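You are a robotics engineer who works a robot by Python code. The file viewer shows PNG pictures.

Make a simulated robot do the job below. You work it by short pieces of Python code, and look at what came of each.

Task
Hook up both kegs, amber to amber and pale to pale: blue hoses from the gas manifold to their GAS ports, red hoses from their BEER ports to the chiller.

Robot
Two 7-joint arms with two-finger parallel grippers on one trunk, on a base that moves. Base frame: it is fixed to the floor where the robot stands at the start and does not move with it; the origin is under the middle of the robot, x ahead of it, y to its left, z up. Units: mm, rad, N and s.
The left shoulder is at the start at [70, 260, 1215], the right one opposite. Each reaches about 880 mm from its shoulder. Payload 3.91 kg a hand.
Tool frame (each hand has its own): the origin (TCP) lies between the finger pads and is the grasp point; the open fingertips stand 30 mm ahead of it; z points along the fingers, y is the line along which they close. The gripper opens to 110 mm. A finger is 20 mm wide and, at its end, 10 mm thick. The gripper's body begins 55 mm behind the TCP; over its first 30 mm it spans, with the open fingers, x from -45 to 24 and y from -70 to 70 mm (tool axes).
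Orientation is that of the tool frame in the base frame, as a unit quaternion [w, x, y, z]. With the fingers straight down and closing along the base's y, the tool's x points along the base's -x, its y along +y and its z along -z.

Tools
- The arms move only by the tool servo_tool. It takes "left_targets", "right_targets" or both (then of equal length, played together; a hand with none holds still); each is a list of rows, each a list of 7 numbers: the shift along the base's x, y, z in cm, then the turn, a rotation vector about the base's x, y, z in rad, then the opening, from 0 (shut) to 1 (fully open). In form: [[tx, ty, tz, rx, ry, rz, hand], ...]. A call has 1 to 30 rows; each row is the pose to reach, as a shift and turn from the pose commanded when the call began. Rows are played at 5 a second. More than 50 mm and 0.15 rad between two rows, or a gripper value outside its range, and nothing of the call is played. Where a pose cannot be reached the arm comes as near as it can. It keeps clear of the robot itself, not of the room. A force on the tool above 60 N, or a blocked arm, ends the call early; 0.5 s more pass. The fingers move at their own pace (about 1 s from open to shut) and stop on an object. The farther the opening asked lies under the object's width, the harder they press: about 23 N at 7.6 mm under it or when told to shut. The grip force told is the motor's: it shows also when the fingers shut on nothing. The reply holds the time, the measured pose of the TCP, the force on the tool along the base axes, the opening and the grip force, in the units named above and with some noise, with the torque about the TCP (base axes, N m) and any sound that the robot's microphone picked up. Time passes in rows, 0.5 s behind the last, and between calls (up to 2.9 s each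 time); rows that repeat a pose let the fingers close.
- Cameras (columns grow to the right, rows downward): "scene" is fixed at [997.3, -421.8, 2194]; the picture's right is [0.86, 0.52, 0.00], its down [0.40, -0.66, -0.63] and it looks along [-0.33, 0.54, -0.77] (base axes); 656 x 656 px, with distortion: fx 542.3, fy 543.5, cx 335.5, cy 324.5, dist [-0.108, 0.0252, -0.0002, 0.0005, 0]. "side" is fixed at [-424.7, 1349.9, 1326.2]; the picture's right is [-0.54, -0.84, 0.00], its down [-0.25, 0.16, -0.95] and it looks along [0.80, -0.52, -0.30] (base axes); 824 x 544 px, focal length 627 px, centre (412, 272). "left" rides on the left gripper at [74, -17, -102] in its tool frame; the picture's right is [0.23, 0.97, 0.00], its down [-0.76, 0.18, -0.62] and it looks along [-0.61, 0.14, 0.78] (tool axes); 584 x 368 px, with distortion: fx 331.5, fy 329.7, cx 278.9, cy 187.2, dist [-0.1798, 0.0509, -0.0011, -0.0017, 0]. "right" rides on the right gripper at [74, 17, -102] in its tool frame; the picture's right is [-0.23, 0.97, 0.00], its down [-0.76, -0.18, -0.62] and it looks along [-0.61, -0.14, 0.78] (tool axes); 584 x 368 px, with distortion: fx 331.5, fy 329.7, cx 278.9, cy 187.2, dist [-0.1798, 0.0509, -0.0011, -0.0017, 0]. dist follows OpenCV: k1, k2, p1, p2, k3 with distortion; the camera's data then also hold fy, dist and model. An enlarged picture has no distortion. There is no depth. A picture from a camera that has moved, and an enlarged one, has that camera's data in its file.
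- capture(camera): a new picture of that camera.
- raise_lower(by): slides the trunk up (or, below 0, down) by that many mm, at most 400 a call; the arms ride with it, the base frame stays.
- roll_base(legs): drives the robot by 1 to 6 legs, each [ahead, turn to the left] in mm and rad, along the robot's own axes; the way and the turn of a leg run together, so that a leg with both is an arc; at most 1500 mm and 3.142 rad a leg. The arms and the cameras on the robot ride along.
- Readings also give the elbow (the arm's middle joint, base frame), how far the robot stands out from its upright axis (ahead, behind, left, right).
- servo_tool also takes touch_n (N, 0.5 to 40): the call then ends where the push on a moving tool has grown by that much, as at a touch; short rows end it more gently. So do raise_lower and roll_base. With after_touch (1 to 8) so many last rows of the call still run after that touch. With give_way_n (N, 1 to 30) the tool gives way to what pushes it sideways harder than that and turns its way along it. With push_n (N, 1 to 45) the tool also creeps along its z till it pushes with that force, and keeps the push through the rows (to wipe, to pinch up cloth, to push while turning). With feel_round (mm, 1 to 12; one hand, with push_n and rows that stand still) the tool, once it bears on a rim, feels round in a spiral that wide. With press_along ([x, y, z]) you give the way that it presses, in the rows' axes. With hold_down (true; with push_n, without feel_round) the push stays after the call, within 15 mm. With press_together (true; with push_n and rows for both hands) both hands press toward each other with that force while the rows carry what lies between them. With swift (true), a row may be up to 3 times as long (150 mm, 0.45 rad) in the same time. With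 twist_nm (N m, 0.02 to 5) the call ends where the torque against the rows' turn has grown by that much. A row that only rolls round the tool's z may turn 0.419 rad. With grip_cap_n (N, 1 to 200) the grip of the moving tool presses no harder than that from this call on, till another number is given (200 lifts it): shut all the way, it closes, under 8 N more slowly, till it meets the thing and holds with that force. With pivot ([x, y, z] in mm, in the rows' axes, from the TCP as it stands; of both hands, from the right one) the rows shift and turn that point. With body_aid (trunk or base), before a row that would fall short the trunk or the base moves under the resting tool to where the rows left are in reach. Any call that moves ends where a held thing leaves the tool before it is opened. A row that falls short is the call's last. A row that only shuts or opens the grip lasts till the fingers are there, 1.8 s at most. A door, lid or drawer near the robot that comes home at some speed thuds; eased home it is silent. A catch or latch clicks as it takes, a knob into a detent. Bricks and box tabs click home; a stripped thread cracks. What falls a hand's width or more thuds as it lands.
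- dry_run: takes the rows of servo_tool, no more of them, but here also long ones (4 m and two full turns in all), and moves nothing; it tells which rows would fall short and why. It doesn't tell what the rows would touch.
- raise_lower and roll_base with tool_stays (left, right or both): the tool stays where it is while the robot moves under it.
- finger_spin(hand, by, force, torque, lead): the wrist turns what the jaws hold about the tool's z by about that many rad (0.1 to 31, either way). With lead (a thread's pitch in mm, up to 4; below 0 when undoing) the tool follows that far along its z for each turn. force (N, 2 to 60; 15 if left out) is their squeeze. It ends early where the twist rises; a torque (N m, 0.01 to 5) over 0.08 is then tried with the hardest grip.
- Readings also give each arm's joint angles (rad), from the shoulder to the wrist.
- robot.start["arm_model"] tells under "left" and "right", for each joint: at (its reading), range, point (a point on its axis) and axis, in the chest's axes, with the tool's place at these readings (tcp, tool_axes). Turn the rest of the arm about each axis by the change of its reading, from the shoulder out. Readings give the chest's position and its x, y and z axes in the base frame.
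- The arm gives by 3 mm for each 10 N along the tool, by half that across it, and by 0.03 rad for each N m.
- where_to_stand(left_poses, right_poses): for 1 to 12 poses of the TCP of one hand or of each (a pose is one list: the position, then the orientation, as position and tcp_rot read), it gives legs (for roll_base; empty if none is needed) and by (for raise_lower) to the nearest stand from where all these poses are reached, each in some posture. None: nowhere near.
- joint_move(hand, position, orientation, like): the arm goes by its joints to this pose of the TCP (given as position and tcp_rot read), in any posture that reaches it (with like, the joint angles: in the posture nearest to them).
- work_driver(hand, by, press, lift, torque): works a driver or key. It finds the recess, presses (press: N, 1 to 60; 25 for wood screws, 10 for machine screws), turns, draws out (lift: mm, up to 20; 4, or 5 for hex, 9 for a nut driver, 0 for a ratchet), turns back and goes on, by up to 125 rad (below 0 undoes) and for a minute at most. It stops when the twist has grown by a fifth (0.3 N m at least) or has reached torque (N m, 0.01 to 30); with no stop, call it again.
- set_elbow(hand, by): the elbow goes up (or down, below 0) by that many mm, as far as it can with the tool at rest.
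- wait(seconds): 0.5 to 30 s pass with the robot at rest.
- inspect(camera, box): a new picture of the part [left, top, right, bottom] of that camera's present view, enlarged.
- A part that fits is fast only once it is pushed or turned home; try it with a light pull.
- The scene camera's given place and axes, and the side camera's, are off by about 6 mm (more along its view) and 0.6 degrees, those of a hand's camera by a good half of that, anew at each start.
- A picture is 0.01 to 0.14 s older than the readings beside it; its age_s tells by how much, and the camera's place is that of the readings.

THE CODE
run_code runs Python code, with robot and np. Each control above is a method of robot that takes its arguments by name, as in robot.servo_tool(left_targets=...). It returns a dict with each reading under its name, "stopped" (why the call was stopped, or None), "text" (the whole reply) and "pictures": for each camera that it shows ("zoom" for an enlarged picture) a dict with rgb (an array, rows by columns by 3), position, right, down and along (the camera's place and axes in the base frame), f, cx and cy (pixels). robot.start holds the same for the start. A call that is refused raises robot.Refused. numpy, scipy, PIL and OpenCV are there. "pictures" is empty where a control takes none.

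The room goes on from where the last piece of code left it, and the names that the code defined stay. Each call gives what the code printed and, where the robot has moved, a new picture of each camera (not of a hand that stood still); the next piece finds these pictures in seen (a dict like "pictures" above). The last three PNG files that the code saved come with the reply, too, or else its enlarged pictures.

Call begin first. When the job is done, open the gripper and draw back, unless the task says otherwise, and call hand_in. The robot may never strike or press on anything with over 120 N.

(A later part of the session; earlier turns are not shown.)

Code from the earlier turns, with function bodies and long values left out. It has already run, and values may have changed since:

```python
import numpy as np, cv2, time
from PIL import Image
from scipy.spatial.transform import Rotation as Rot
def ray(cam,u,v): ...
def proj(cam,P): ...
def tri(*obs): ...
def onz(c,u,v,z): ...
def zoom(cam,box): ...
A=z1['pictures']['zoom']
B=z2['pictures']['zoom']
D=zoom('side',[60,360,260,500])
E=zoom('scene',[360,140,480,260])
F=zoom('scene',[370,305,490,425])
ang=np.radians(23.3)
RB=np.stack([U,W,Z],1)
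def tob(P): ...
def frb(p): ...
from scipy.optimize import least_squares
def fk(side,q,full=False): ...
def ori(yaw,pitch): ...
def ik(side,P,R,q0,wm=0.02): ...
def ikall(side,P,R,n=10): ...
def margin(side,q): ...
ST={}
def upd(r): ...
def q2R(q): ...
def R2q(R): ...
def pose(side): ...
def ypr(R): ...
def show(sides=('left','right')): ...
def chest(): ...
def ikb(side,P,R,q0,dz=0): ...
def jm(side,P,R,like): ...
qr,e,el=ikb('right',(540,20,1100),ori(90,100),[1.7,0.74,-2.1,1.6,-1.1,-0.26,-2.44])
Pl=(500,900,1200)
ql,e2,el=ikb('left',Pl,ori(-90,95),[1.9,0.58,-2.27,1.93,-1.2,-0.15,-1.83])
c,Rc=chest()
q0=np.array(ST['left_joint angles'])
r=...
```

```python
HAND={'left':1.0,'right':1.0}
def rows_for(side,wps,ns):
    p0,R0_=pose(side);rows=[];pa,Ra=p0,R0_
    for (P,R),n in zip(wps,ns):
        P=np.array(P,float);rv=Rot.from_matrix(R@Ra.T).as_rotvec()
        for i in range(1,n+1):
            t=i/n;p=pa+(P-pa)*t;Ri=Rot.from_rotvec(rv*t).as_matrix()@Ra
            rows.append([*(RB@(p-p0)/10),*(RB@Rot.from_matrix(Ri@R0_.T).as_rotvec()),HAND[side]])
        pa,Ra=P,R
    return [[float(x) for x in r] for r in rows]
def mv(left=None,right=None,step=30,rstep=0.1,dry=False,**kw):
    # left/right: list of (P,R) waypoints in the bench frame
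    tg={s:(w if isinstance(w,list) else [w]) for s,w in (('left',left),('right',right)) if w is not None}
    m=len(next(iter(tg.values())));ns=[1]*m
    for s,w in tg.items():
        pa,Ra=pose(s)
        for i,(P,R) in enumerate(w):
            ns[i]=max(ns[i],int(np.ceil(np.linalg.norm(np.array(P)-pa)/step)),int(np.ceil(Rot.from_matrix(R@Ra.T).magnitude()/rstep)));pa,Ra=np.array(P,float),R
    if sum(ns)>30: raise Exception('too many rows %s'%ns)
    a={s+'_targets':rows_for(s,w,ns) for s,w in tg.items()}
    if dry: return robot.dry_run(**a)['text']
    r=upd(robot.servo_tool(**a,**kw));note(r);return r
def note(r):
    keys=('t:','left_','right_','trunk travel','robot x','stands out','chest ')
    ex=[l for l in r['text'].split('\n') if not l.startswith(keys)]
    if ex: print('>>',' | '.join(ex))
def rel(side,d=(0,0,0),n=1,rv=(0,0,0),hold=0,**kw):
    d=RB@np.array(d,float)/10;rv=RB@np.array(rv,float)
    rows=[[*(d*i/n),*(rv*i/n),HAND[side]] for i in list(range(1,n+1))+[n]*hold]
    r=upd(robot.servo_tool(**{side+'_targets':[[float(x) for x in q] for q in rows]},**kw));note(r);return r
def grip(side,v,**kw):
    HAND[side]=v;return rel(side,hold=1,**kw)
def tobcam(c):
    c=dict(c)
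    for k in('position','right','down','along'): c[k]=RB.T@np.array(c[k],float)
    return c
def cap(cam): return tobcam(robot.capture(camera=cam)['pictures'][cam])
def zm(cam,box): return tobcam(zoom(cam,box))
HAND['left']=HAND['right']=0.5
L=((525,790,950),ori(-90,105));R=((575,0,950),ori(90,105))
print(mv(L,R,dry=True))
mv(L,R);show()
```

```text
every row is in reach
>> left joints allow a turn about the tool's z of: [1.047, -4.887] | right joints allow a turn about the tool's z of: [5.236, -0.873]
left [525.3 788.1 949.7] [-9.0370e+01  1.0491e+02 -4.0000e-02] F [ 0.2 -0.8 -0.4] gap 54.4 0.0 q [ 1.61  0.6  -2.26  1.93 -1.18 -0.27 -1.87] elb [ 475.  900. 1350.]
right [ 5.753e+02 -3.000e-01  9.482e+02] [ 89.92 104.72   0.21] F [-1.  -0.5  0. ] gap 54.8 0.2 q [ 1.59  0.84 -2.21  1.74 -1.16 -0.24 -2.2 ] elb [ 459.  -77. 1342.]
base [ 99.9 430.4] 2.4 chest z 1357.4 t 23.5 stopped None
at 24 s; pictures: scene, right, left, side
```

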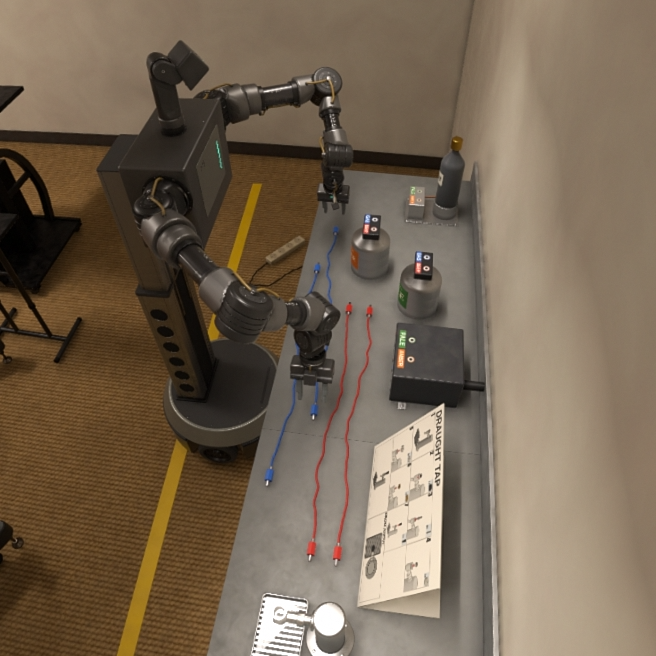

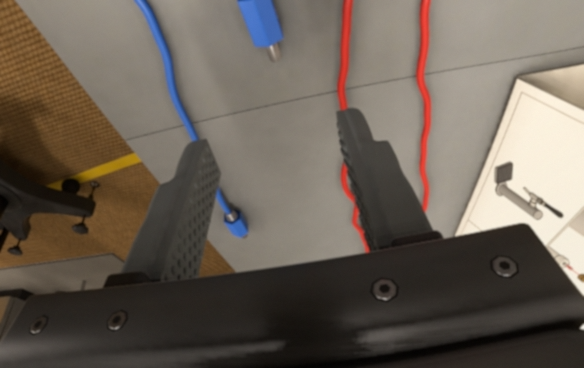

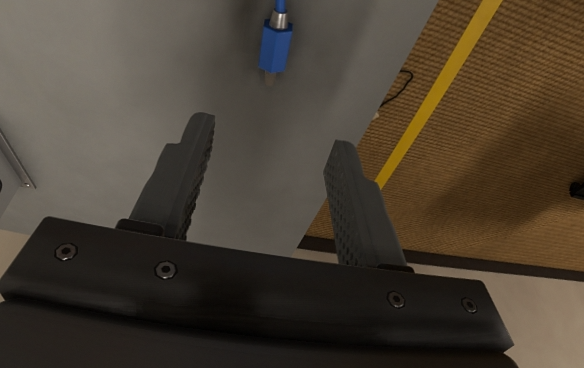

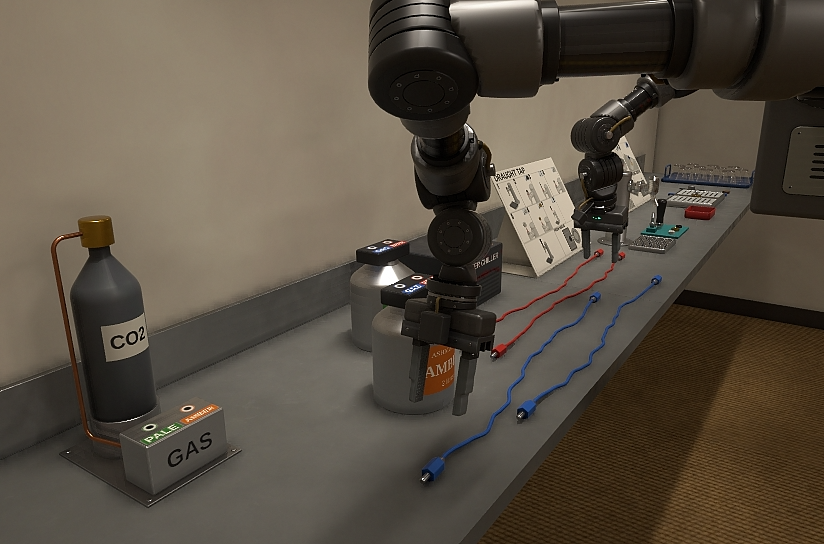

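```python
PORT={'mp':(837,995,888),'ma':(836.5,937,888),'ag':(682,643,1015),'ab':(683,593.5,1015),'pg':(860,481,1015),'pb':(860,432,1015),'cp':(831,200,948),'ca':(831,130.5,948)}
PORT={k:np.array(v,float) for k,v in PORT.items()}
pl1=zm('left',[215,0,345,110]);pr1=zm('right',[200,0,330,90]);pl1['pose']=pose('left');pr1['pose']=pose('right')
L=[((530,830,1080),ori(-80,90)),((600,900,1120),ori(-40,45)),((730,970,1000),ori(0,20))]
R=[((575,50,1080),ori(80,90)),((620,220,1150),ori(45,45)),((770,440,1120),ori(15,20))]
print(mv(L,R,dry=True))
mv(L,R);show()
```

```text
every row is in reach
>> left joints allow a turn about the tool's z of: [1.571, -6.283] | right joints allow a turn about the tool's z of: [3.84, -2.967]
left [729.5 973.2 998.5] [-0.2  20.2   0.37] F [ 0.2 -0.4  0.2] gap 54.4 0.0 q [ 1.18  1.07 -2.05  1.38  0.49 -0.3  -1.5 ] elb [ 331. 1022. 1266.]
right [ 770.2  440.2 1123.5] [14.91 20.14 -0.08] F [-0.1  1.1 -0.3] gap 54.8 0.1 q [ 1.43  0.29 -1.86  1.69 -0.17 -1.15 -1.2 ] elb [ 546.  110. 1294.]
base [ 99.9 430.4] 2.4 chest z 1358.5 t 29.8 stopped None
at 30 s; pictures: scene, right, left, side, 023_zoom.png, 024_zoom.png
```

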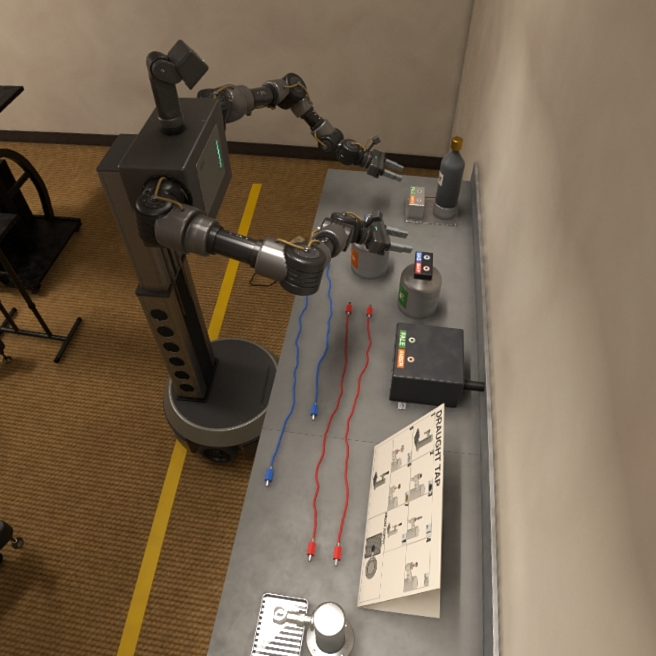

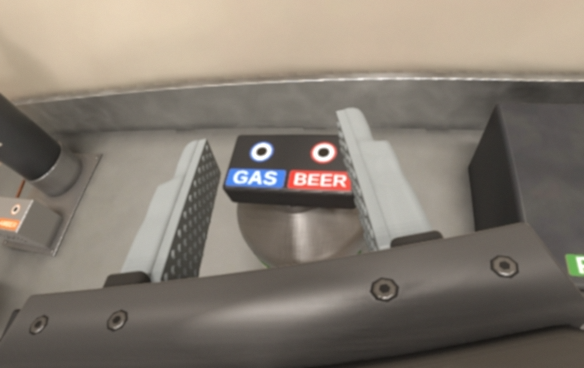

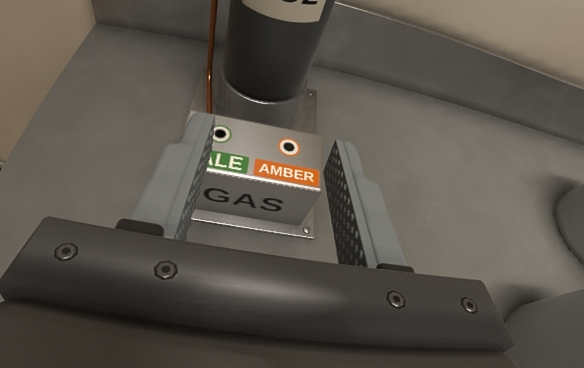

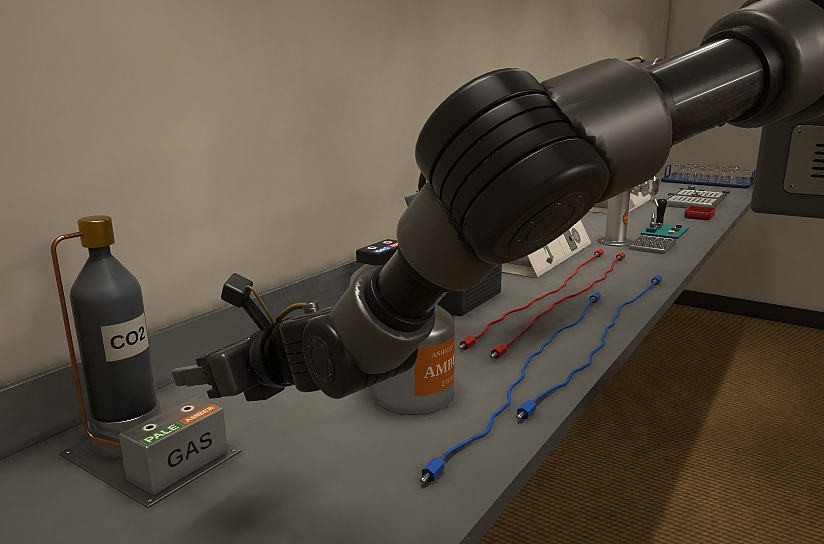

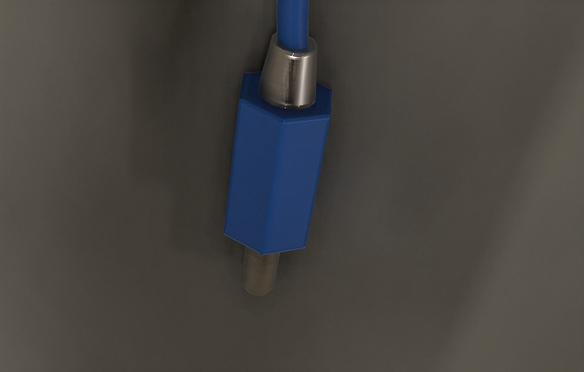

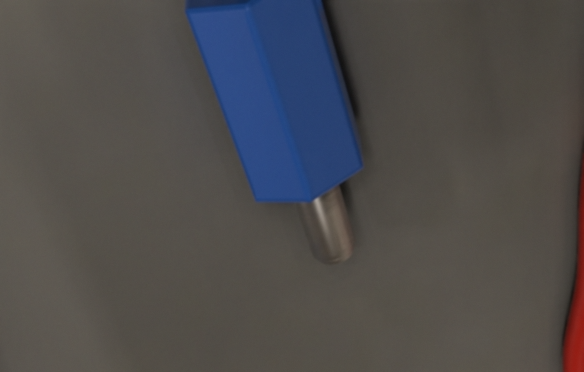

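```python
def projn(cam,P):
    P=np.asarray(P,float)-cam['position']
    z=P@cam['along'];x=P@cam['right']/z;y=P@cam['down']/z
    if 'dist' in cam:
        k1,k2,p1,p2,k3=cam['dist'];r2=x*x+y*y;k=1+k1*r2+k2*r2**2+k3*r2**3
        x,y=x*k+2*p1*x*y+p2*(r2+2*x*x),y*k+p1*(r2+2*y*y)+2*p2*x*y
    return np.stack([cam['cx']+cam['f']*x,cam['cy']+cam.get('fy',cam['f'])*y],-1)
def patch(cam,P,half=22,res=5):
    g=np.arange(-half*res,half*res+1)/res
    du,dw=np.meshgrid(-g,-g,indexing='ij')
    pts=np.stack([P[0]+du,P[1]+dw,np.full_like(du,P[2])],-1);uv=projn(cam,pts).astype(np.float32)
    return cv2.remap(cam['rgb'],uv[...,0],uv[...,1],cv2.INTER_CUBIC)
def findport(cam,P,half=22,res=5):
    im=patch(cam,P,half,res);g=im.min(2).astype(np.float32)
    k=np.arange(-7*res,7*res+1)/res;rr=np.hypot(*np.meshgrid(k,k));T=np.clip((rr-4.0)*2,0,1).astype(np.float32);M=(rr<=6.8).astype(np.float32)
    s=cv2.matchTemplate(g,T,cv2.TM_CCOEFF_NORMED,mask=M);s=np.nan_to_num(s,nan=0,posinf=0,neginf=0);s[s>1.01]=0
    s2=cv2.matchTemplate(g,(T-T[M>0].mean())*M,cv2.TM_CCORR)
    i,j=np.unravel_index(np.argmax(s2),s.shape);sc=s[i,j]
    i+=7*res;j+=7*res
    Q=np.array([P[0]-(i/res-half),P[1]-(j/res-half),P[2]])
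    im=im.copy();cv2.drawMarker(im,(int(j),int(i)),(0,255,0),cv2.MARKER_CROSS,12,1)
    return Q,float(sc),im
def zat(cam,P,size=110,c0=None):
    c0=c0 or cap(cam);uv=projn(c0,P);h,w=c0['rgb'].shape[:2];sx=size*w/h/2;sy=size/2
    if not(0<uv[0]<w and 0<uv[1]<h) or (np.array(P)-c0['position'])@c0['along']<20: return None
    x=np.clip(uv[0],sx,w-sx);y=np.clip(uv[1],sy,h-sy)
    c=zm(cam,[x-sx,y-sy,x+sx,y+sy])
    if cam in HAND: c['pose']=pose(cam)
    c['name']=cam
    return c
OBS=[];TIL=[]
def survey(cam,names):
    c0=cap(cam)
    for n in names:
        c=zat(cam,PORT[n],80,c0)
        if c is None: continue
        Q,s,im=findport(c,PORT[n]);uv=projn(c,Q);print(len(OBS),cam,n,Q.round(1),round(s,2))
        OBS.append((cam,n,{k:v for k,v in c.items() if k!='rgb'},uv,s));TIL.append(im)
def sheet(ims,fn,n=6):
    ims=list(ims)
    while len(ims)%n: ims.append(np.zeros_like(ims[0]))
    Image.fromarray(np.vstack([np.hstack(ims[i:i+n]) for i in range(0,len(ims),n)])).save(fn)
HAND['left']=HAND['right']=1.0
mv(((730,970,1000),ori(0,20)),((770,440,1120),ori(15,20)))
survey('left',['mp','ma']);survey('right',['pg','pb'])
mv(((815,966,950),ori(0,20)),((840,456,1075),ori(10,20)))
survey('left',['mp','ma']);survey('right',['pg','pb'])
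mv(((800,990,980),ori(-35,45)),((830,440,1100),ori(45,50)))
survey('left',['mp','ma']);survey('right',['pg','pb'])
show();sheet(TIL,'s.png')
```

```text
>> left joints allow a turn about the tool's z of: [1.571, -6.283] | right joints allow a turn about the tool's z of: [3.84, -2.967]
0 left mp [ 834.4 1006.4  888. ] 0.93
1 left ma [834.9 948.4 888. ] 0.92
2 right pg [ 859.8  495.2 1015. ] 0.91
3 right pb [ 860.2  443.4 1015. ] 0.91
>> left joints allow a turn about the tool's z of: [2.094, -6.283] | right joints allow a turn about the tool's z of: [3.665, -2.793]
4 left mp [ 836.2 1006.8  888. ] 0.91
5 left ma [836.7 948.4 888. ] 0.91
6 right pg [ 860.  496. 1015.] 0.79
7 right pb [ 860.   444.8 1015. ] 0.88
>> left joints allow a turn about the tool's z of: [1.571, -4.712] | right joints allow a turn about the tool's z of: [6.109, -2.094]
8 left mp [ 833.6 1008.2  888. ] 0.91
9 left ma [834.1 950.  888. ] 0.92
10 right pg [ 858.2  494.8 1015. ] 0.88
11 right pb [ 858.4  442.8 1015. ] 0.87
left [799.7 986.5 980.2] [-34.1   44.39  -0.06] F [ 0.5 -0.6 -0.2] gap 109.9 0.0 q [ 1.2   0.61 -2.08  0.21  0.01  0.94 -1.58] elb [ 446.  899. 1227.]
right [ 828.5  441.2 1100.4] [44.79 49.95  0.09] F [-0.2 -0.1  0.2] gap 110.3 0.0 q [ 1.56  0.19 -1.77  1.13 -0.7  -0.07 -1.37] elb [ 556.  148. 1347.]
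base [ 99.9 430.4] 2.4 chest z 1358.5 t 35.6 stopped None
at 36 s; pictures: scene, right, left, side, s.png
```

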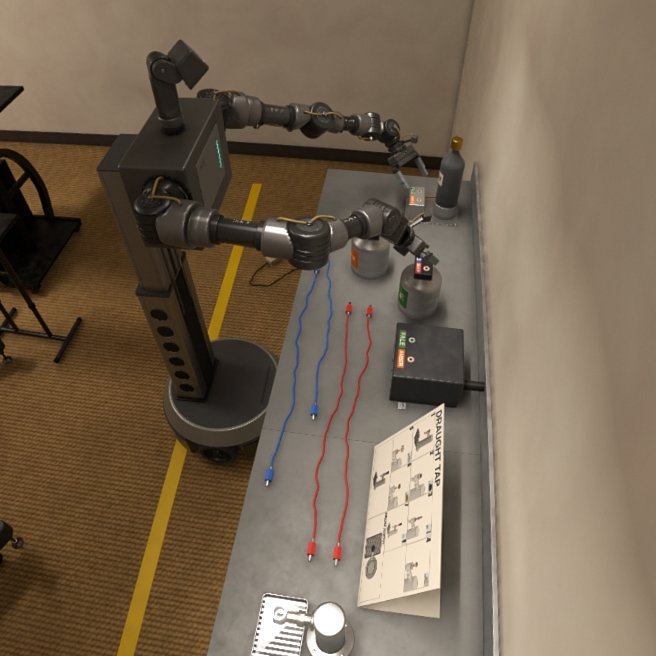

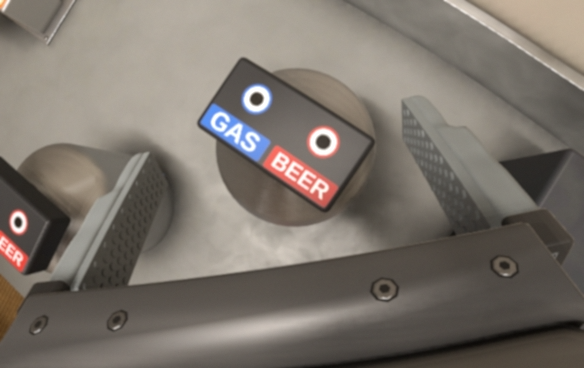

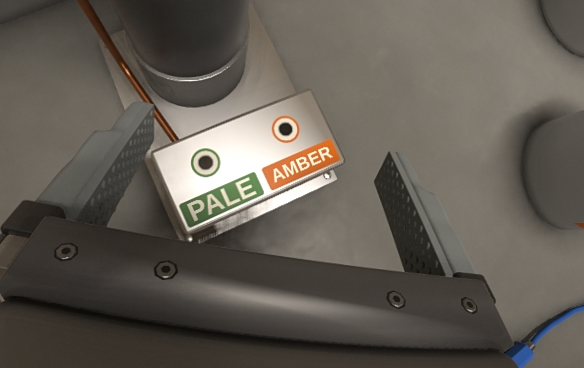

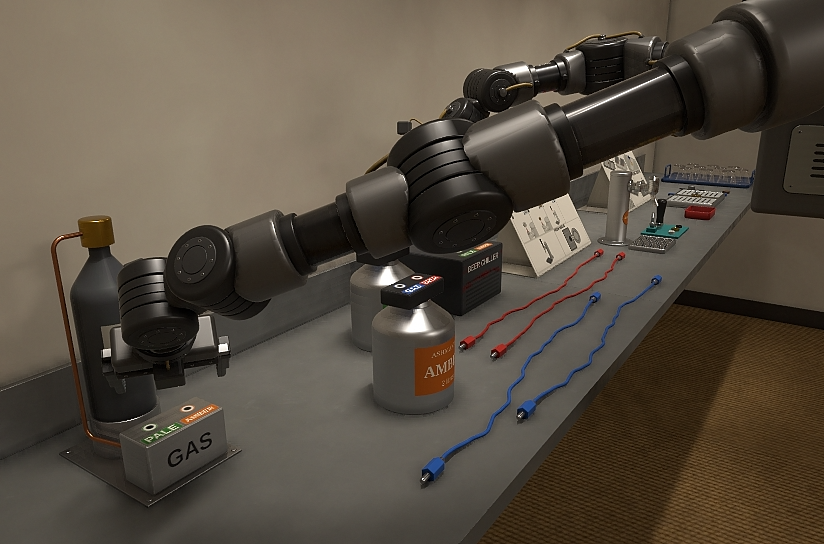

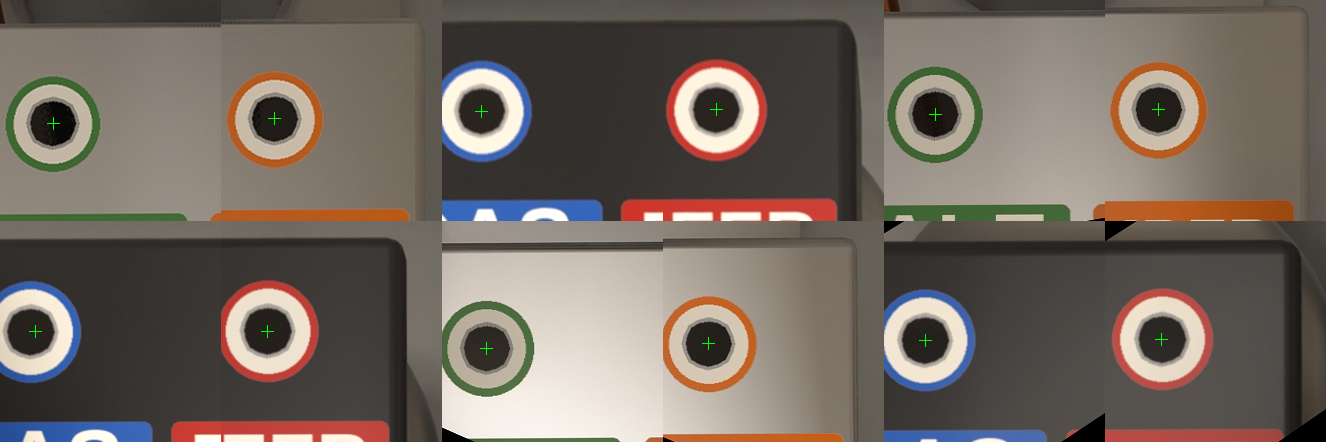

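```python
for k in PORT: PORT[k]=PORT[k]+np.array([-1,12,0])
OBS[6]=OBS[6][:4]+(0,);TIL=[]
mv(((720,950,1060),ori(-20,40)),((780,420,1140),ori(25,35)))
survey('left',['mp','ma']);survey('right',['pg','pb'])
mv(((660,680,1130),ori(-35,45)),((770,200,1110),ori(10,30)))
survey('left',['ag','ab','pg','pb']);survey('right',['cp','ca'])
mv(((640,635,1085),ori(-5,25)),((800,165,1020),ori(20,25)))
survey('left',['ag','ab']);survey('right',['cp','ca'])
show();sheet(TIL,'s.png')
```

```text
>> left joints allow a turn about the tool's z of: [1.396, -4.887] | right joints allow a turn about the tool's z of: [5.585, -2.443]
12 left mp [ 832.6 1006.6  888. ] 0.93
13 left ma [833.1 948.4 888. ] 0.92
14 right pg [ 860.2  494.6 1015. ] 0.92
15 right pb [ 860.4  443.  1015. ] 0.91
>> left joints allow a turn about the tool's z of: [1.745, -4.363] | right joints allow a turn about the tool's z of: [6.109, -2.094]
16 left ag [ 679.2  657.  1015. ] 0.93
17 left ab [ 680.6  607.1 1015. ] 0.93
18 right cp [832.2 210.2 948. ] 0.92
19 right ca [832.6 138.7 948. ] 0.92
>> left joints allow a turn about the tool's z of: [0.524, -6.283] | right joints allow a turn about the tool's z of: [6.283, -1.745]
20 left ag [ 681.2  655.2 1015. ] 0.94
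21 left ab [ 682.6  605.9 1015. ] 0.95
22 right cp [831.2 212.  948. ] 0.9
23 right ca [831.4 139.7 948. ] 0.89
left [ 640.6  637.2 1086. ] [-5.08 24.79 -0.09] F [0.  0.5 0.2] gap 109.9 0.1 q [ 0.91  0.68 -1.72  2.18  1.12 -1.21 -2.64] elb [ 393.  917. 1176.]
right [ 800.3  164.  1020.2] [19.52 25.16 -0.04] F [-1.   0.3 -0.1] gap 110.3 0.0 q [ 1.22  0.82 -1.91  1.55  0.22 -0.45 -1.61] elb [ 447.  -71. 1263.]
base [ 99.9 430.4] 2.4 chest z 1369.5 t 43.5 stopped None
at 44 s; pictures: scene, right, left, side, s.png
```

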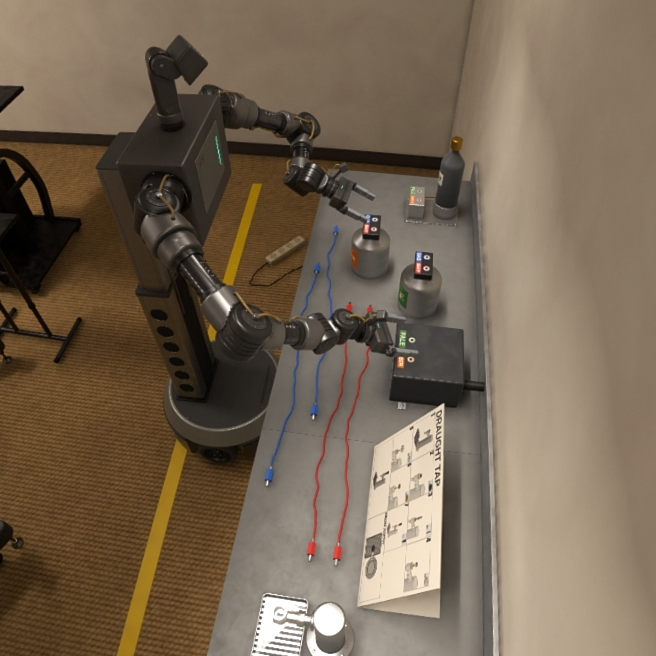

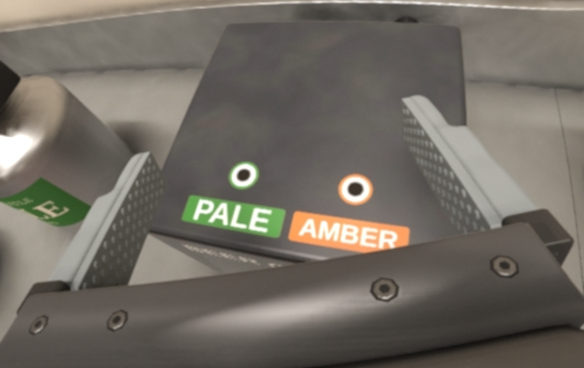

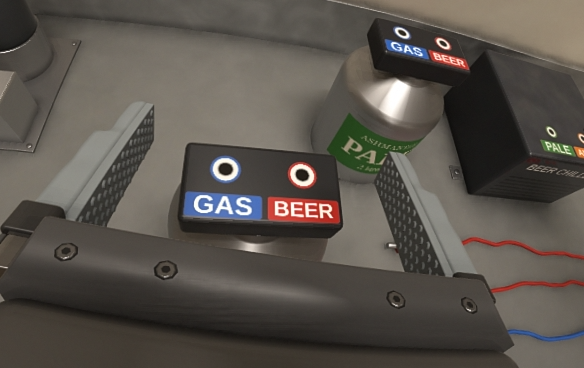

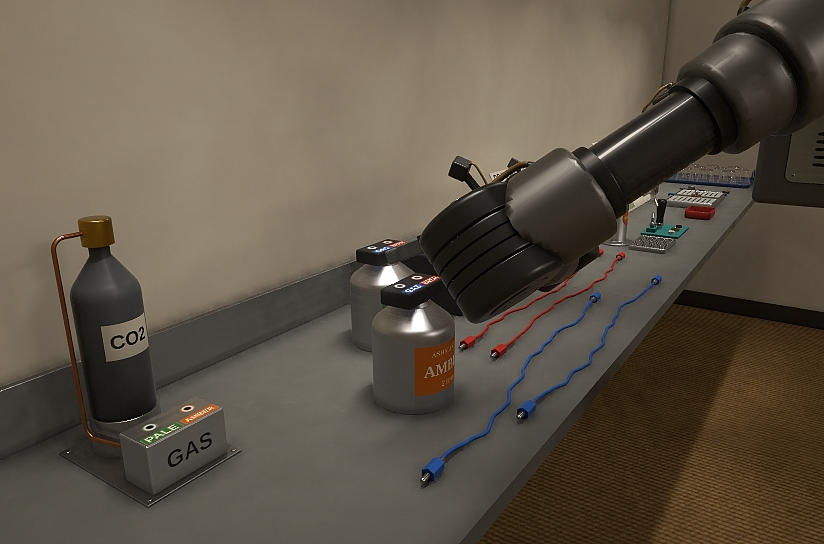

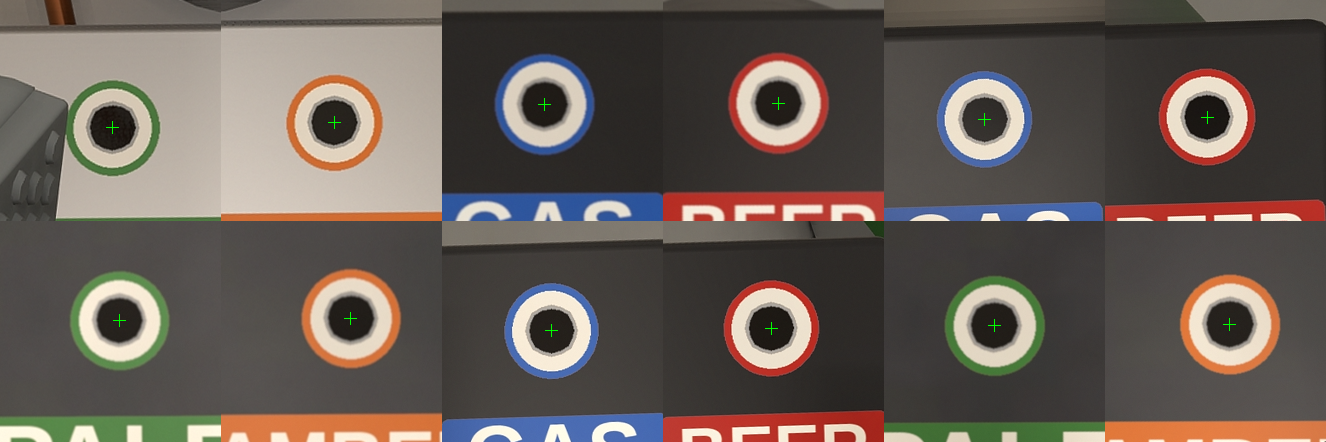

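```python
TIL=[]
survey('left',['pg','pb','cp'])
for cam,n,c,uv in [('scene','ag',A,(208,142)),('scene','ab',A,(204,187)),('scene','pg',A,(450,318)),('scene','pb',A,(448,369)),('side','ag',B,(330,179)),('side','ab',B,(376,157)),('side','pg',B,(255,75)),('side','pb',B,(296,60)),('scene','mp',E,(322,285)),('scene','ma',E,(319,333)),('side','mp',D,(372,261)),('side','ma',D,(519,188)),('scene','cp',F,(226,190)),('scene','ca',F,(220,294)),('side','cp',B,(488,85)),('side','ca',B,(529,68))]:
    OBS.append((cam,n,{k:v for k,v in tobcam(c).items() if k!='rgb'},np.array(uv,float),1))
CAMS=['left','right','scene','side'];CAL={c:np.zeros(6) for c in CAMS}
def corr(c,name=None,x=None):
    name=name or c['name'];x=CAL[name] if x is None else x
    c=dict(c);M=np.stack([c['right'],c['down'],c['along']],1)
    c['position']=c['position']+M@x[:3];M=M@Rot.from_rotvec(x[3:]).as_matrix()
    c['right'],c['down'],c['along']=M.T;return c
PN=list(PORT)
EXTRA=[]
def bundle():
    def f(x):
        cal={c:x[6*i:6*i+6] for i,c in enumerate(CAMS)};P={n:x[24+3*i:27+3*i] for i,n in enumerate(PN)};r=[]
        for cam,n,c,uv,s in OBS:
            if s<0.8: continue
            cc=corr(c,cam,cal[cam]);d=np.linalg.norm(P[n]-cc['position'])
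            r+=list((projn(cc,P[n])-uv)*d/c['f']/0.5)
        for cam,Pt,c,uv,sg in EXTRA:
            cc=corr(c,cam,cal[cam]);d=np.linalg.norm(Pt-cc['position'])
            r+=list((projn(cc,Pt)-uv)*d/c['f']/sg)
        for c in CAMS:
            sg=np.array([2,2,2,.004,.004,.004]) if c in HAND else np.array([5,5,10,.008,.008,.008])
            r+=list(cal[c]/sg)
        for a,b in [('mp','ma'),('ag','ab'),('pg','pb'),('ag','pg'),('cp','ca')]: r.append((P[a][2]-P[b][2])/0.1)
        return np.array(r)
    s=least_squares(f,np.r_[np.zeros(24),np.concatenate([PORT[n] for n in PN])],x_scale='jac')
    cov=np.linalg.inv(s.jac.T@s.jac);sd=np.sqrt(np.diag(cov))
    for i,c in enumerate(CAMS): CAL[c]=s.x[6*i:6*i+6];print(c,CAL[c][:3].round(1),np.degrees(CAL[c][3:]).round(2),sd[6*i:6*i+3].round(1))
    for i,n in enumerate(PN): PORT[n]=s.x[24+3*i:27+3*i];print(n,PORT[n].round(1),sd[24+3*i:27+3*i].round(1))
    print('rms',np.sqrt(np.mean(s.fun**2)),np.abs(s.fun).max())
bundle()
def draw(c,pts,col=(0,255,0),im=None,lines=None):
    im=c['rgb'].copy() if im is None else im;uv=projn(c,np.array(pts,float))
    if lines is None:
        for p in uv: cv2.drawMarker(im,(int(round(p[0])),int(round(p[1]))),col,cv2.MARKER_CROSS,9,1)
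    else:
        for a,b in lines: cv2.line(im,tuple((uv[a]*16).round().astype(int).tolist()),tuple((uv[b]*16).round().astype(int).tolist()),col,1,cv2.LINE_AA,4)
    return im
ims=[];FT={}
for s in HAND:
    p,R=pose(s);g=ST[s+'_finger_gap']/2;c0=cap(s)
    for sg in(-1,1):
        c=zat(s,p+R@[0,sg*g,20],80,c0);FT[s,sg]=(c,g)
        ims.append(draw(corr(c),[p+R@[x,sg*y,z] for x in(-10,10) for y in (g,g+10) for z in (30,0)]))
sheet(ims,'s.png',2)
```

```text
24 left pg [ 860.2  495.4 1015. ] 0.93
25 left pb [ 860.8  445.4 1015. ] 0.92
26 left cp [836.2 212.6 948. ] 0.93
left [ 0.5 -0.9 -6. ] [ 0.08 -0.1   0.44] [0.8 0.8 0.9]
right [ 2.5 -3.2  1.6] [-0.1  -0.42  0.05] [0.9 0.8 1.2]
scene [ -0.5  -5.6 -11.1] [ 0.04 -0.14  0.19] [2.9 3.3 3.8]
side [-1.7  2.1 -6.6] [ 0.21 -0.46  0.01] [2.1 2.1 1.6]
mp [ 835.  1007.8  891.8] [0.6 0.7 1. ]
ma [835.  949.1 891.8] [0.6 0.6 1. ]
ag [ 680.8  656.4 1018.4] [0.5 0.6 0.8]
ab [ 682.1  606.3 1018.4] [0.6 0.6 0.8]
pg [ 860.8  493.6 1018.4] [0.7 0.6 0.8]
pb [ 861.2  443.1 1018.4] [0.7 0.6 0.8]
cp [833.8 210.2 950.6] [0.8 0.8 1. ]
ca [833.8 139.3 950.6] [0.8 0.8 1. ]
rms 0.7468462782270018 3.014687631116437
at 44 s; pictures: s.png
```

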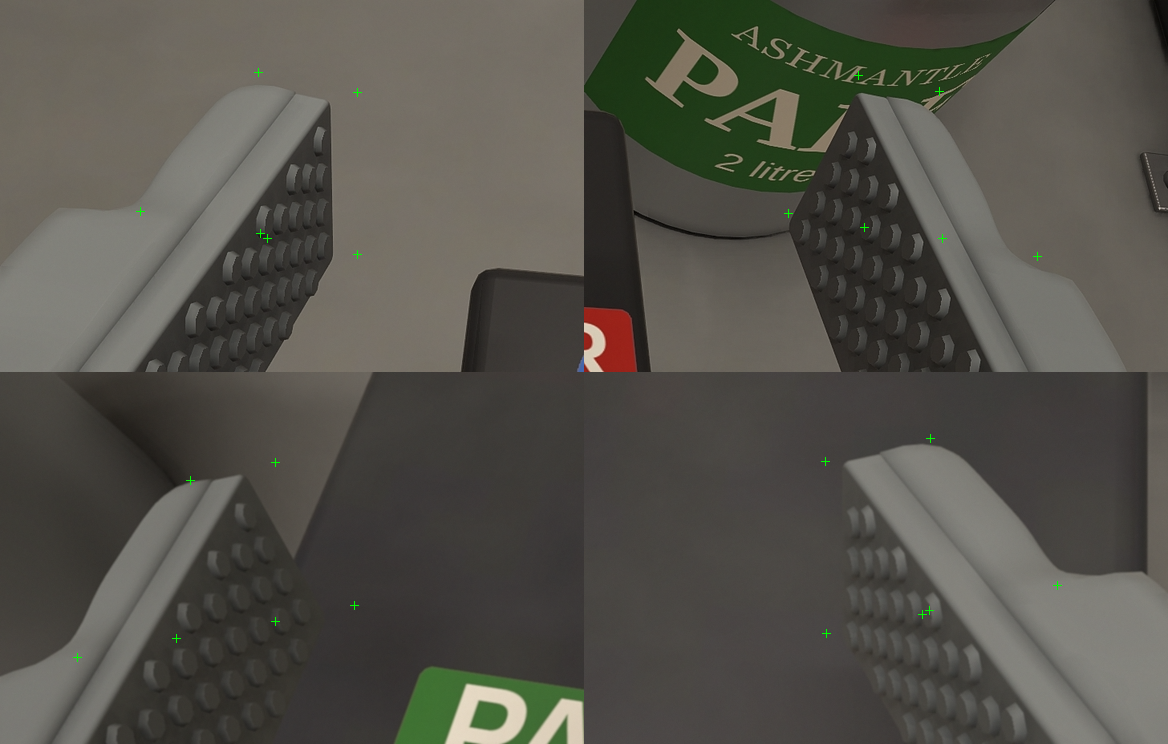

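```python
EXTRA=[]
for (s,sg),pts in {('left',-1):[(329,99),(332,260)],('left',1):[(274,93),(205,230)],('right',-1):[(243,103),(316,235)],('right',1):[(261,91),(261,253)]}.items():
    c,g=FT[s,sg];p,R=c['pose']
    for x,uv in zip((9.7,-9.7),pts): EXTRA.append((s,p+R@[x,sg*(g+1.5),29.5],{k:v for k,v in c.items() if k!='rgb'},np.array(uv,float),0.4))
bundle()
pl1['name']='left';pr1['name']='right'
for c,pts in [(pl1,[(279,117),(263,254)]),(pr1,[(252,3),(308,202)])]:
    print([onz(corr(c),*p,841.5) for p in pts])
HAND['left']=HAND['right']=0.5
L=[((560,760,1130),ori(-45,55)),((525,790,1060),ori(-90,100)),((525,785,905),ori(-90,105))]
R=[((680,120,1080),ori(50,55)),((590,40,1030),ori(90,100)),((580,25,905),ori(90,105))]
print(mv(L,R,dry=True))
mv(L,R);show()
```

```text
left [ 2.  -2.  -6.2] [ 0.   -0.16  0.39] [0.4 0.4 0.4]
right [ 3.4 -3.2  4.6] [ 0.1  -0.41  0.  ] [0.5 0.4 0.4]
scene [ -0.6  -3.4 -10.5] [ 0.09 -0.11  0.1 ] [2.7 3.  3.4]
side [-0.2  0.9 -4.8] [ 0.19 -0.54  0.09] [1.8 1.8 1.4]
mp [ 835.2 1006.6  893.1] [0.4 0.3 0.7]
ma [835.2 948.1 893.1] [0.4 0.3 0.7]
ag [ 681.2  655.2 1019. ] [0.4 0.4 0.5]
ab [ 682.6  605.1 1019. ] [0.4 0.4 0.5]
pg [ 861.3  492.5 1019. ] [0.4 0.3 0.5]
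pb [ 861.6  442.5 1019. ] [0.4 0.3 0.5]
cp [834.7 209.3 950.9] [0.5 0.4 0.7]
ca [834.6 139.1 950.9] [0.5 0.4 0.7]
rms 0.8486491507509593 3.1113819381754233
[array([531.6, 781.9, 841.5]), array([528.9, 811.9, 841.5])]
[array([576.4,  25.1, 841.5]), array([576.7,  -4.8, 841.5])]
every row is in reach
>> left joints allow a turn about the tool's z of: [1.047, -5.061] | right joints allow a turn about the tool's z of: [5.236, -0.873]
left [524.2 784.9 904. ] [-8.958e+01  1.052e+02  5.000e-02] F [ 0.8 -0.6 -0.7] gap 54.8 0.1 q [ 1.44  0.57 -2.2   1.79 -1.16 -0.35 -1.93] elb [ 479.  890. 1306.]
right [581.8  25.6 904.7] [ 90.13 104.82  -0.17] F [-0.7 -0.7  0.4] gap 55.3 0.0 q [ 1.44  0.75 -2.16  1.62 -1.11 -0.29 -2.2 ] elb [ 477.  -56. 1312.]
base [ 99.9 430.4] 2.4 chest z 1367.4 t 49.9 stopped None
at 50 s; pictures: scene, right, left, side
```

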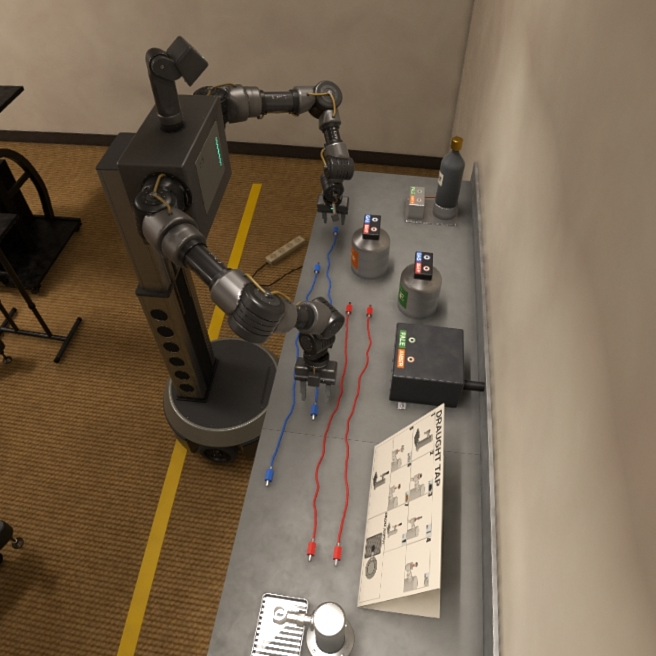

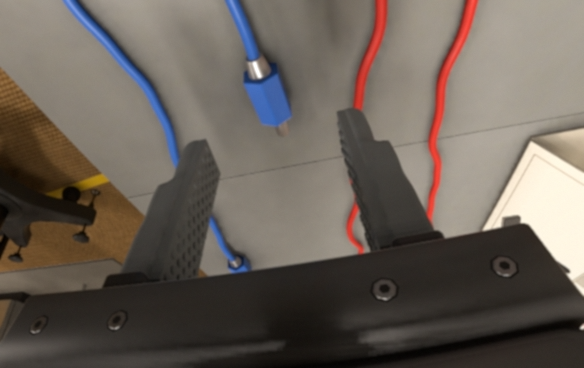

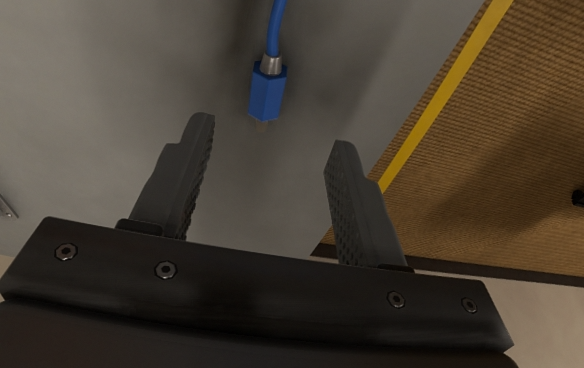

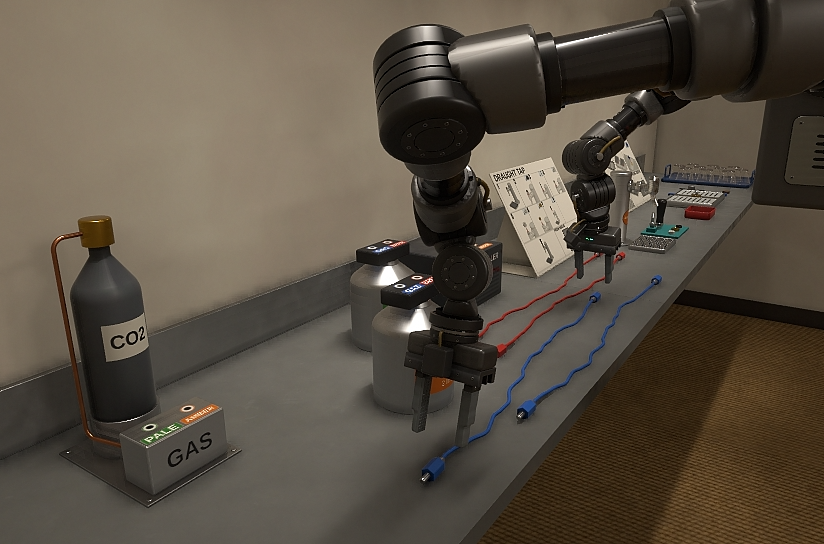

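```python
from scipy import ndimage as ndi
DIM=dict(af=20.,L=30.,pin=15.)
def hexpts(C,Rp,af=None,L=None):
    af=af or DIM['af'];L=L or DIM['L'];r=af/np.sqrt(3)
    # plug axes: x to the pin, y across flats, z across corners
    v=np.array([[s*L/2,r*np.sin(k*np.pi/3),r*np.cos(k*np.pi/3)] for s in(-1,1) for k in range(6)])
    return C+v@Rp.T
HL=[(k,(k+1)%6) for k in range(6)]+[(6+k,6+(k+1)%6) for k in range(6)]+[(k,k+6) for k in range(6)]
def cmask(rgb,col):
    a=cv2.GaussianBlur(rgb,(0,0),1).astype(float);s=a.sum(2)+15
    return ((a[...,2]-a[...,0])/s>0.10) if col=='b' else ((a[...,0]-np.maximum(a[...,1],a[...,2]))/s>0.24)
def sdf(c,col):
    if 'sdf' not in c:
        m=cmask(c['rgb'],col);c['sdf']=np.where(m,-(ndi.distance_transform_edt(m)-.5),ndi.distance_transform_edt(~m)-.5)
    return c['sdf']
def silres(c,col,V,hull=None):
    cc=corr(c);uv=projn(cc,V)
    if hull is None: return cv2.convexHull(uv.astype(np.float32),returnPoints=False)[:,0]
    t=np.linspace(.05,.95,10)[:,None];P=np.vstack([uv[a]*(1-t)+uv[b]*t for a,b in zip(hull,np.roll(hull,-1))])
    d=ndi.map_coordinates(sdf(c,col),[P[:,1],P[:,0]],order=1,mode='nearest')
    h,w=c['rgb'].shape[:2];ok=(P[:,0]>1)&(P[:,0]<w-2)&(P[:,1]>1)&(P[:,1]<h-2)
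    return d*ok*np.linalg.norm(V.mean(0)-cc['position'])/c['f']
def drawplug(c,C,Rp):
    cc=corr(c);im=draw(cc,hexpts(C,Rp),lines=HL)
    a=np.linspace(0,2*np.pi,13)[:-1];ring=np.array([[DIM['L']/2+DIM['pin'],4*np.cos(t),4*np.sin(t)] for t in a])@Rp.T+C
    return draw(cc,ring,(255,255,0),im,[(k,(k+1)%12) for k in range(12)])
def Rz(d): return Rot.from_euler('z',d,degrees=True).as_matrix()
def fitflat(cs,col,C0,yaw0,free=False,zsd=3):
    x=np.r_[C0,yaw0,DIM['af'],DIM['L'],0,0]
    def RR(x): return Rz(x[3])@Rot.from_euler('yx',x[6:8],degrees=True).as_matrix()
    for fs in(3,1,.3,.2):
        hs=[silres(c,col,hexpts(x[:3],RR(x),x[4],x[5])) for c in cs]
        def f(x):
            V=hexpts(x[:3],RR(x),x[4],x[5]);k=.05 if free else 20
            return np.r_[np.concatenate([silres(c,col,V,h) for c,h in zip(cs,hs)]),(x[4]-DIM['af'])*k,(x[5]-DIM['L'])*k,(x[2]-C0[2])/zsd,x[6]*.3,x[7]*.05]
        s=least_squares(f,x,loss='cauchy',f_scale=fs,diff_step=None);x=s.x
    print('C',x[:3].round(1),'yaw',x[3].round(1),'af,L',x[4:6].round(2),'pitch,roll',x[6:].round(1),'med',np.median(np.abs(s.fun)).round(2))
    return x[:3],RR(x),x[3]
pl2=zat('left',(530,797,831),100);pr2=zat('right',(576.5,10,831),100)
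CL,RL,yL=fitflat([pl1,pl2],'b',(530,797,830),95,True,30);CR,RR_,yR=fitflat([pr1,pr2],'b',(576.5,10,830),-90,True,30)
sheet([drawplug(pl1,CL,RL),drawplug(pl2,CL,RL),drawplug(pr1,CR,RR_),drawplug(pr2,CR,RR_)],'s.png',2)
```

```text
C [530.5 799.1 828.2] yaw 93.3 af,L [17.06 30.98] pitch,roll [-0.   0.1] med 0.27
C [578.6  10.3 833.2] yaw -87.7 af,L [18.27 29.45] pitch,roll [-0.2 -0.4] med 0.09
at 50 s; pictures: s.png
```

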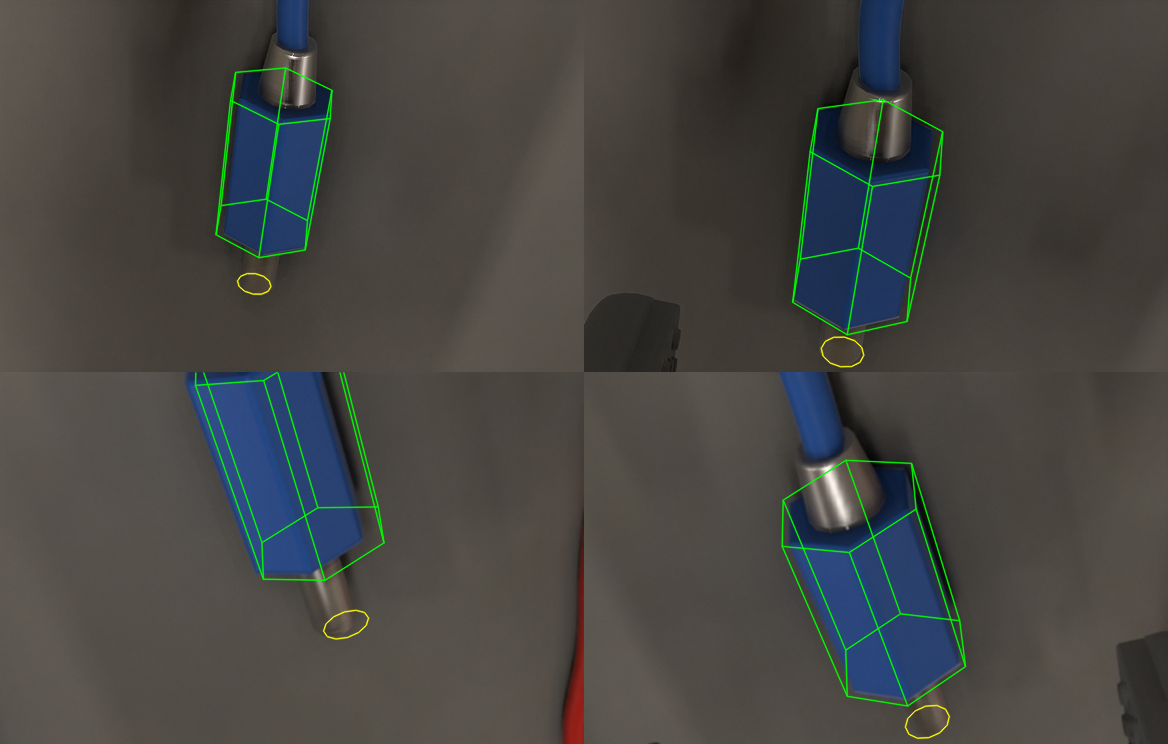

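```python
DIM.update(af=18.,L=30.,pin=16.)
ims=[]
for c,C0,y0 in [(pl1,(530,797,830),95),(pl2,(530,797,830),95),(pr1,(576.5,10,830),-90),(pr2,(577.5,10,830),-90)]:
    C_,R_,y_=fitflat([c],'b',C0,y0,False,30);ims.append(drawplug(c,C_,R_))
sheet(ims,'s.png',2)
```

```text
C [530.  795.8 833.8] yaw 93.2 af,L [18. 30.] pitch,roll [6.3 0.2] med 0.1
C [531.5 795.9 832.4] yaw 93.6 af,L [18. 30.] pitch,roll [4.6 0.2] med 0.04
C [576.2  10.5 832.2] yaw -86.9 af,L [18. 30.] pitch,roll [-0.2  0.7] med 0.03
C [578.9  11.7 835.2] yaw -88.1 af,L [18. 30.] pitch,roll [ 4.5 -0.7] med 0.09
at 50 s; pictures: s.png
```

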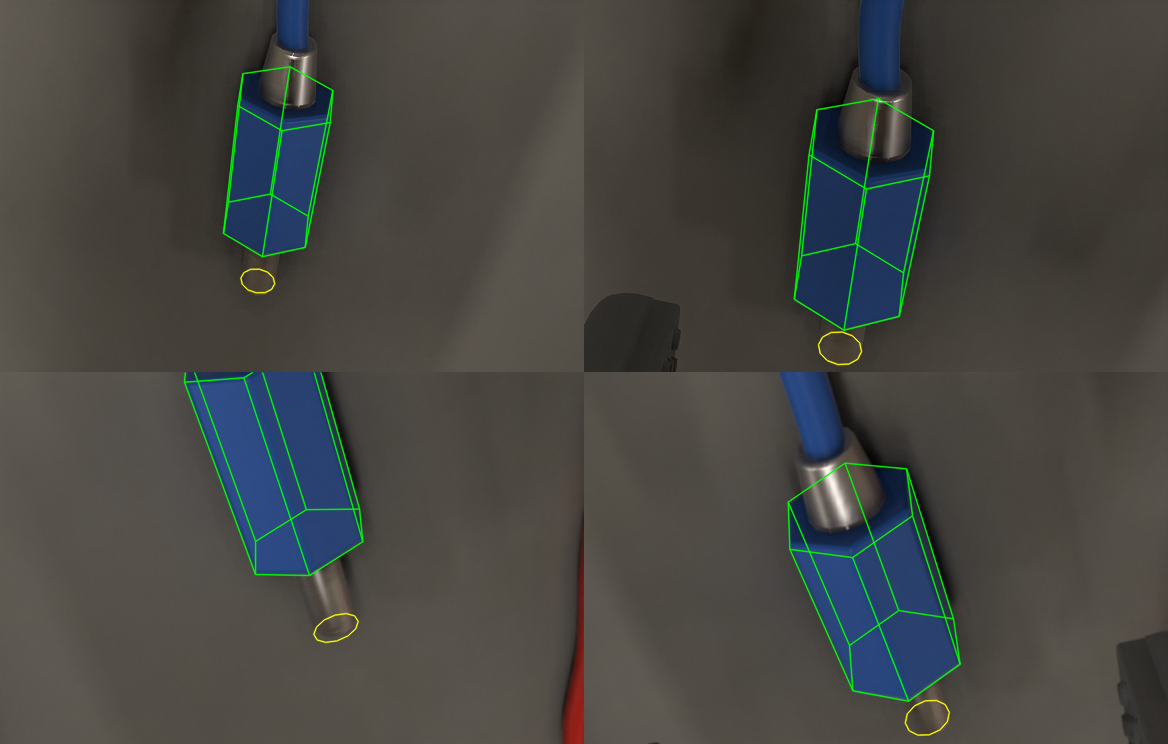

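```python
TH=15
def pickpose(C,yaw,ztcp):
    R=ori(yaw+180 if yaw<0 else yaw-180,90+TH);a=Rz(yaw)[:,0]
    P=np.array(C,float)-24*R[:,2]-1.0*a;P[2]=ztcp;return P,R
HAND['left']=HAND['right']=0.38
CL=np.array([531.3,796.3,832.5]);CR=np.array([578.5,10.7,832.5])
mv(pickpose(CL,93.5,868),pickpose(CR,-88,868),step=15);show()
pl3=zat('left',CL,110);pr3=zat('right',CR,110)
a1=fitflat([pl3],'b',CL,93.5,False,1);a2=fitflat([pr3],'b',CR,-88,False,1)
sheet([drawplug(pl3,*a1[:2]),drawplug(pr3,*a2[:2])],'s.png',2)
```

```text
>> left joints allow a turn about the tool's z of: [1.047, -5.061] | right joints allow a turn about the tool's z of: [5.411, -0.873]
left [530.7 789.6 868.5] [-86.98 105.22   0.11] F [ 0.5 -0.  -0.2] gap 41.7 0.1 q [ 1.37  0.55 -2.2   1.66 -1.09 -0.35 -1.98] elb [ 476.  884. 1281.]
right [577.1  17.8 869.7] [ 91.89 105.36  -0.19] F [0.7 0.4 0.1] gap 41.3 0.0 q [ 1.36  0.73 -2.18  1.54 -1.03 -0.31 -2.28] elb [ 475.  -46. 1288.]
base [ 99.9 430.4] 2.4 chest z 1367.4 t 51.2 stopped None
C [530.9 797.3 828.7] yaw 93.4 af,L [18. 30.] pitch,roll [1.1 0.3] med 0.05
C [577.8  10.9 832.5] yaw -88.2 af,L [18. 30.] pitch,roll [ 2.6 -0.3] med 0.08
at 51 s; pictures: scene, right, left, side, s.png
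```

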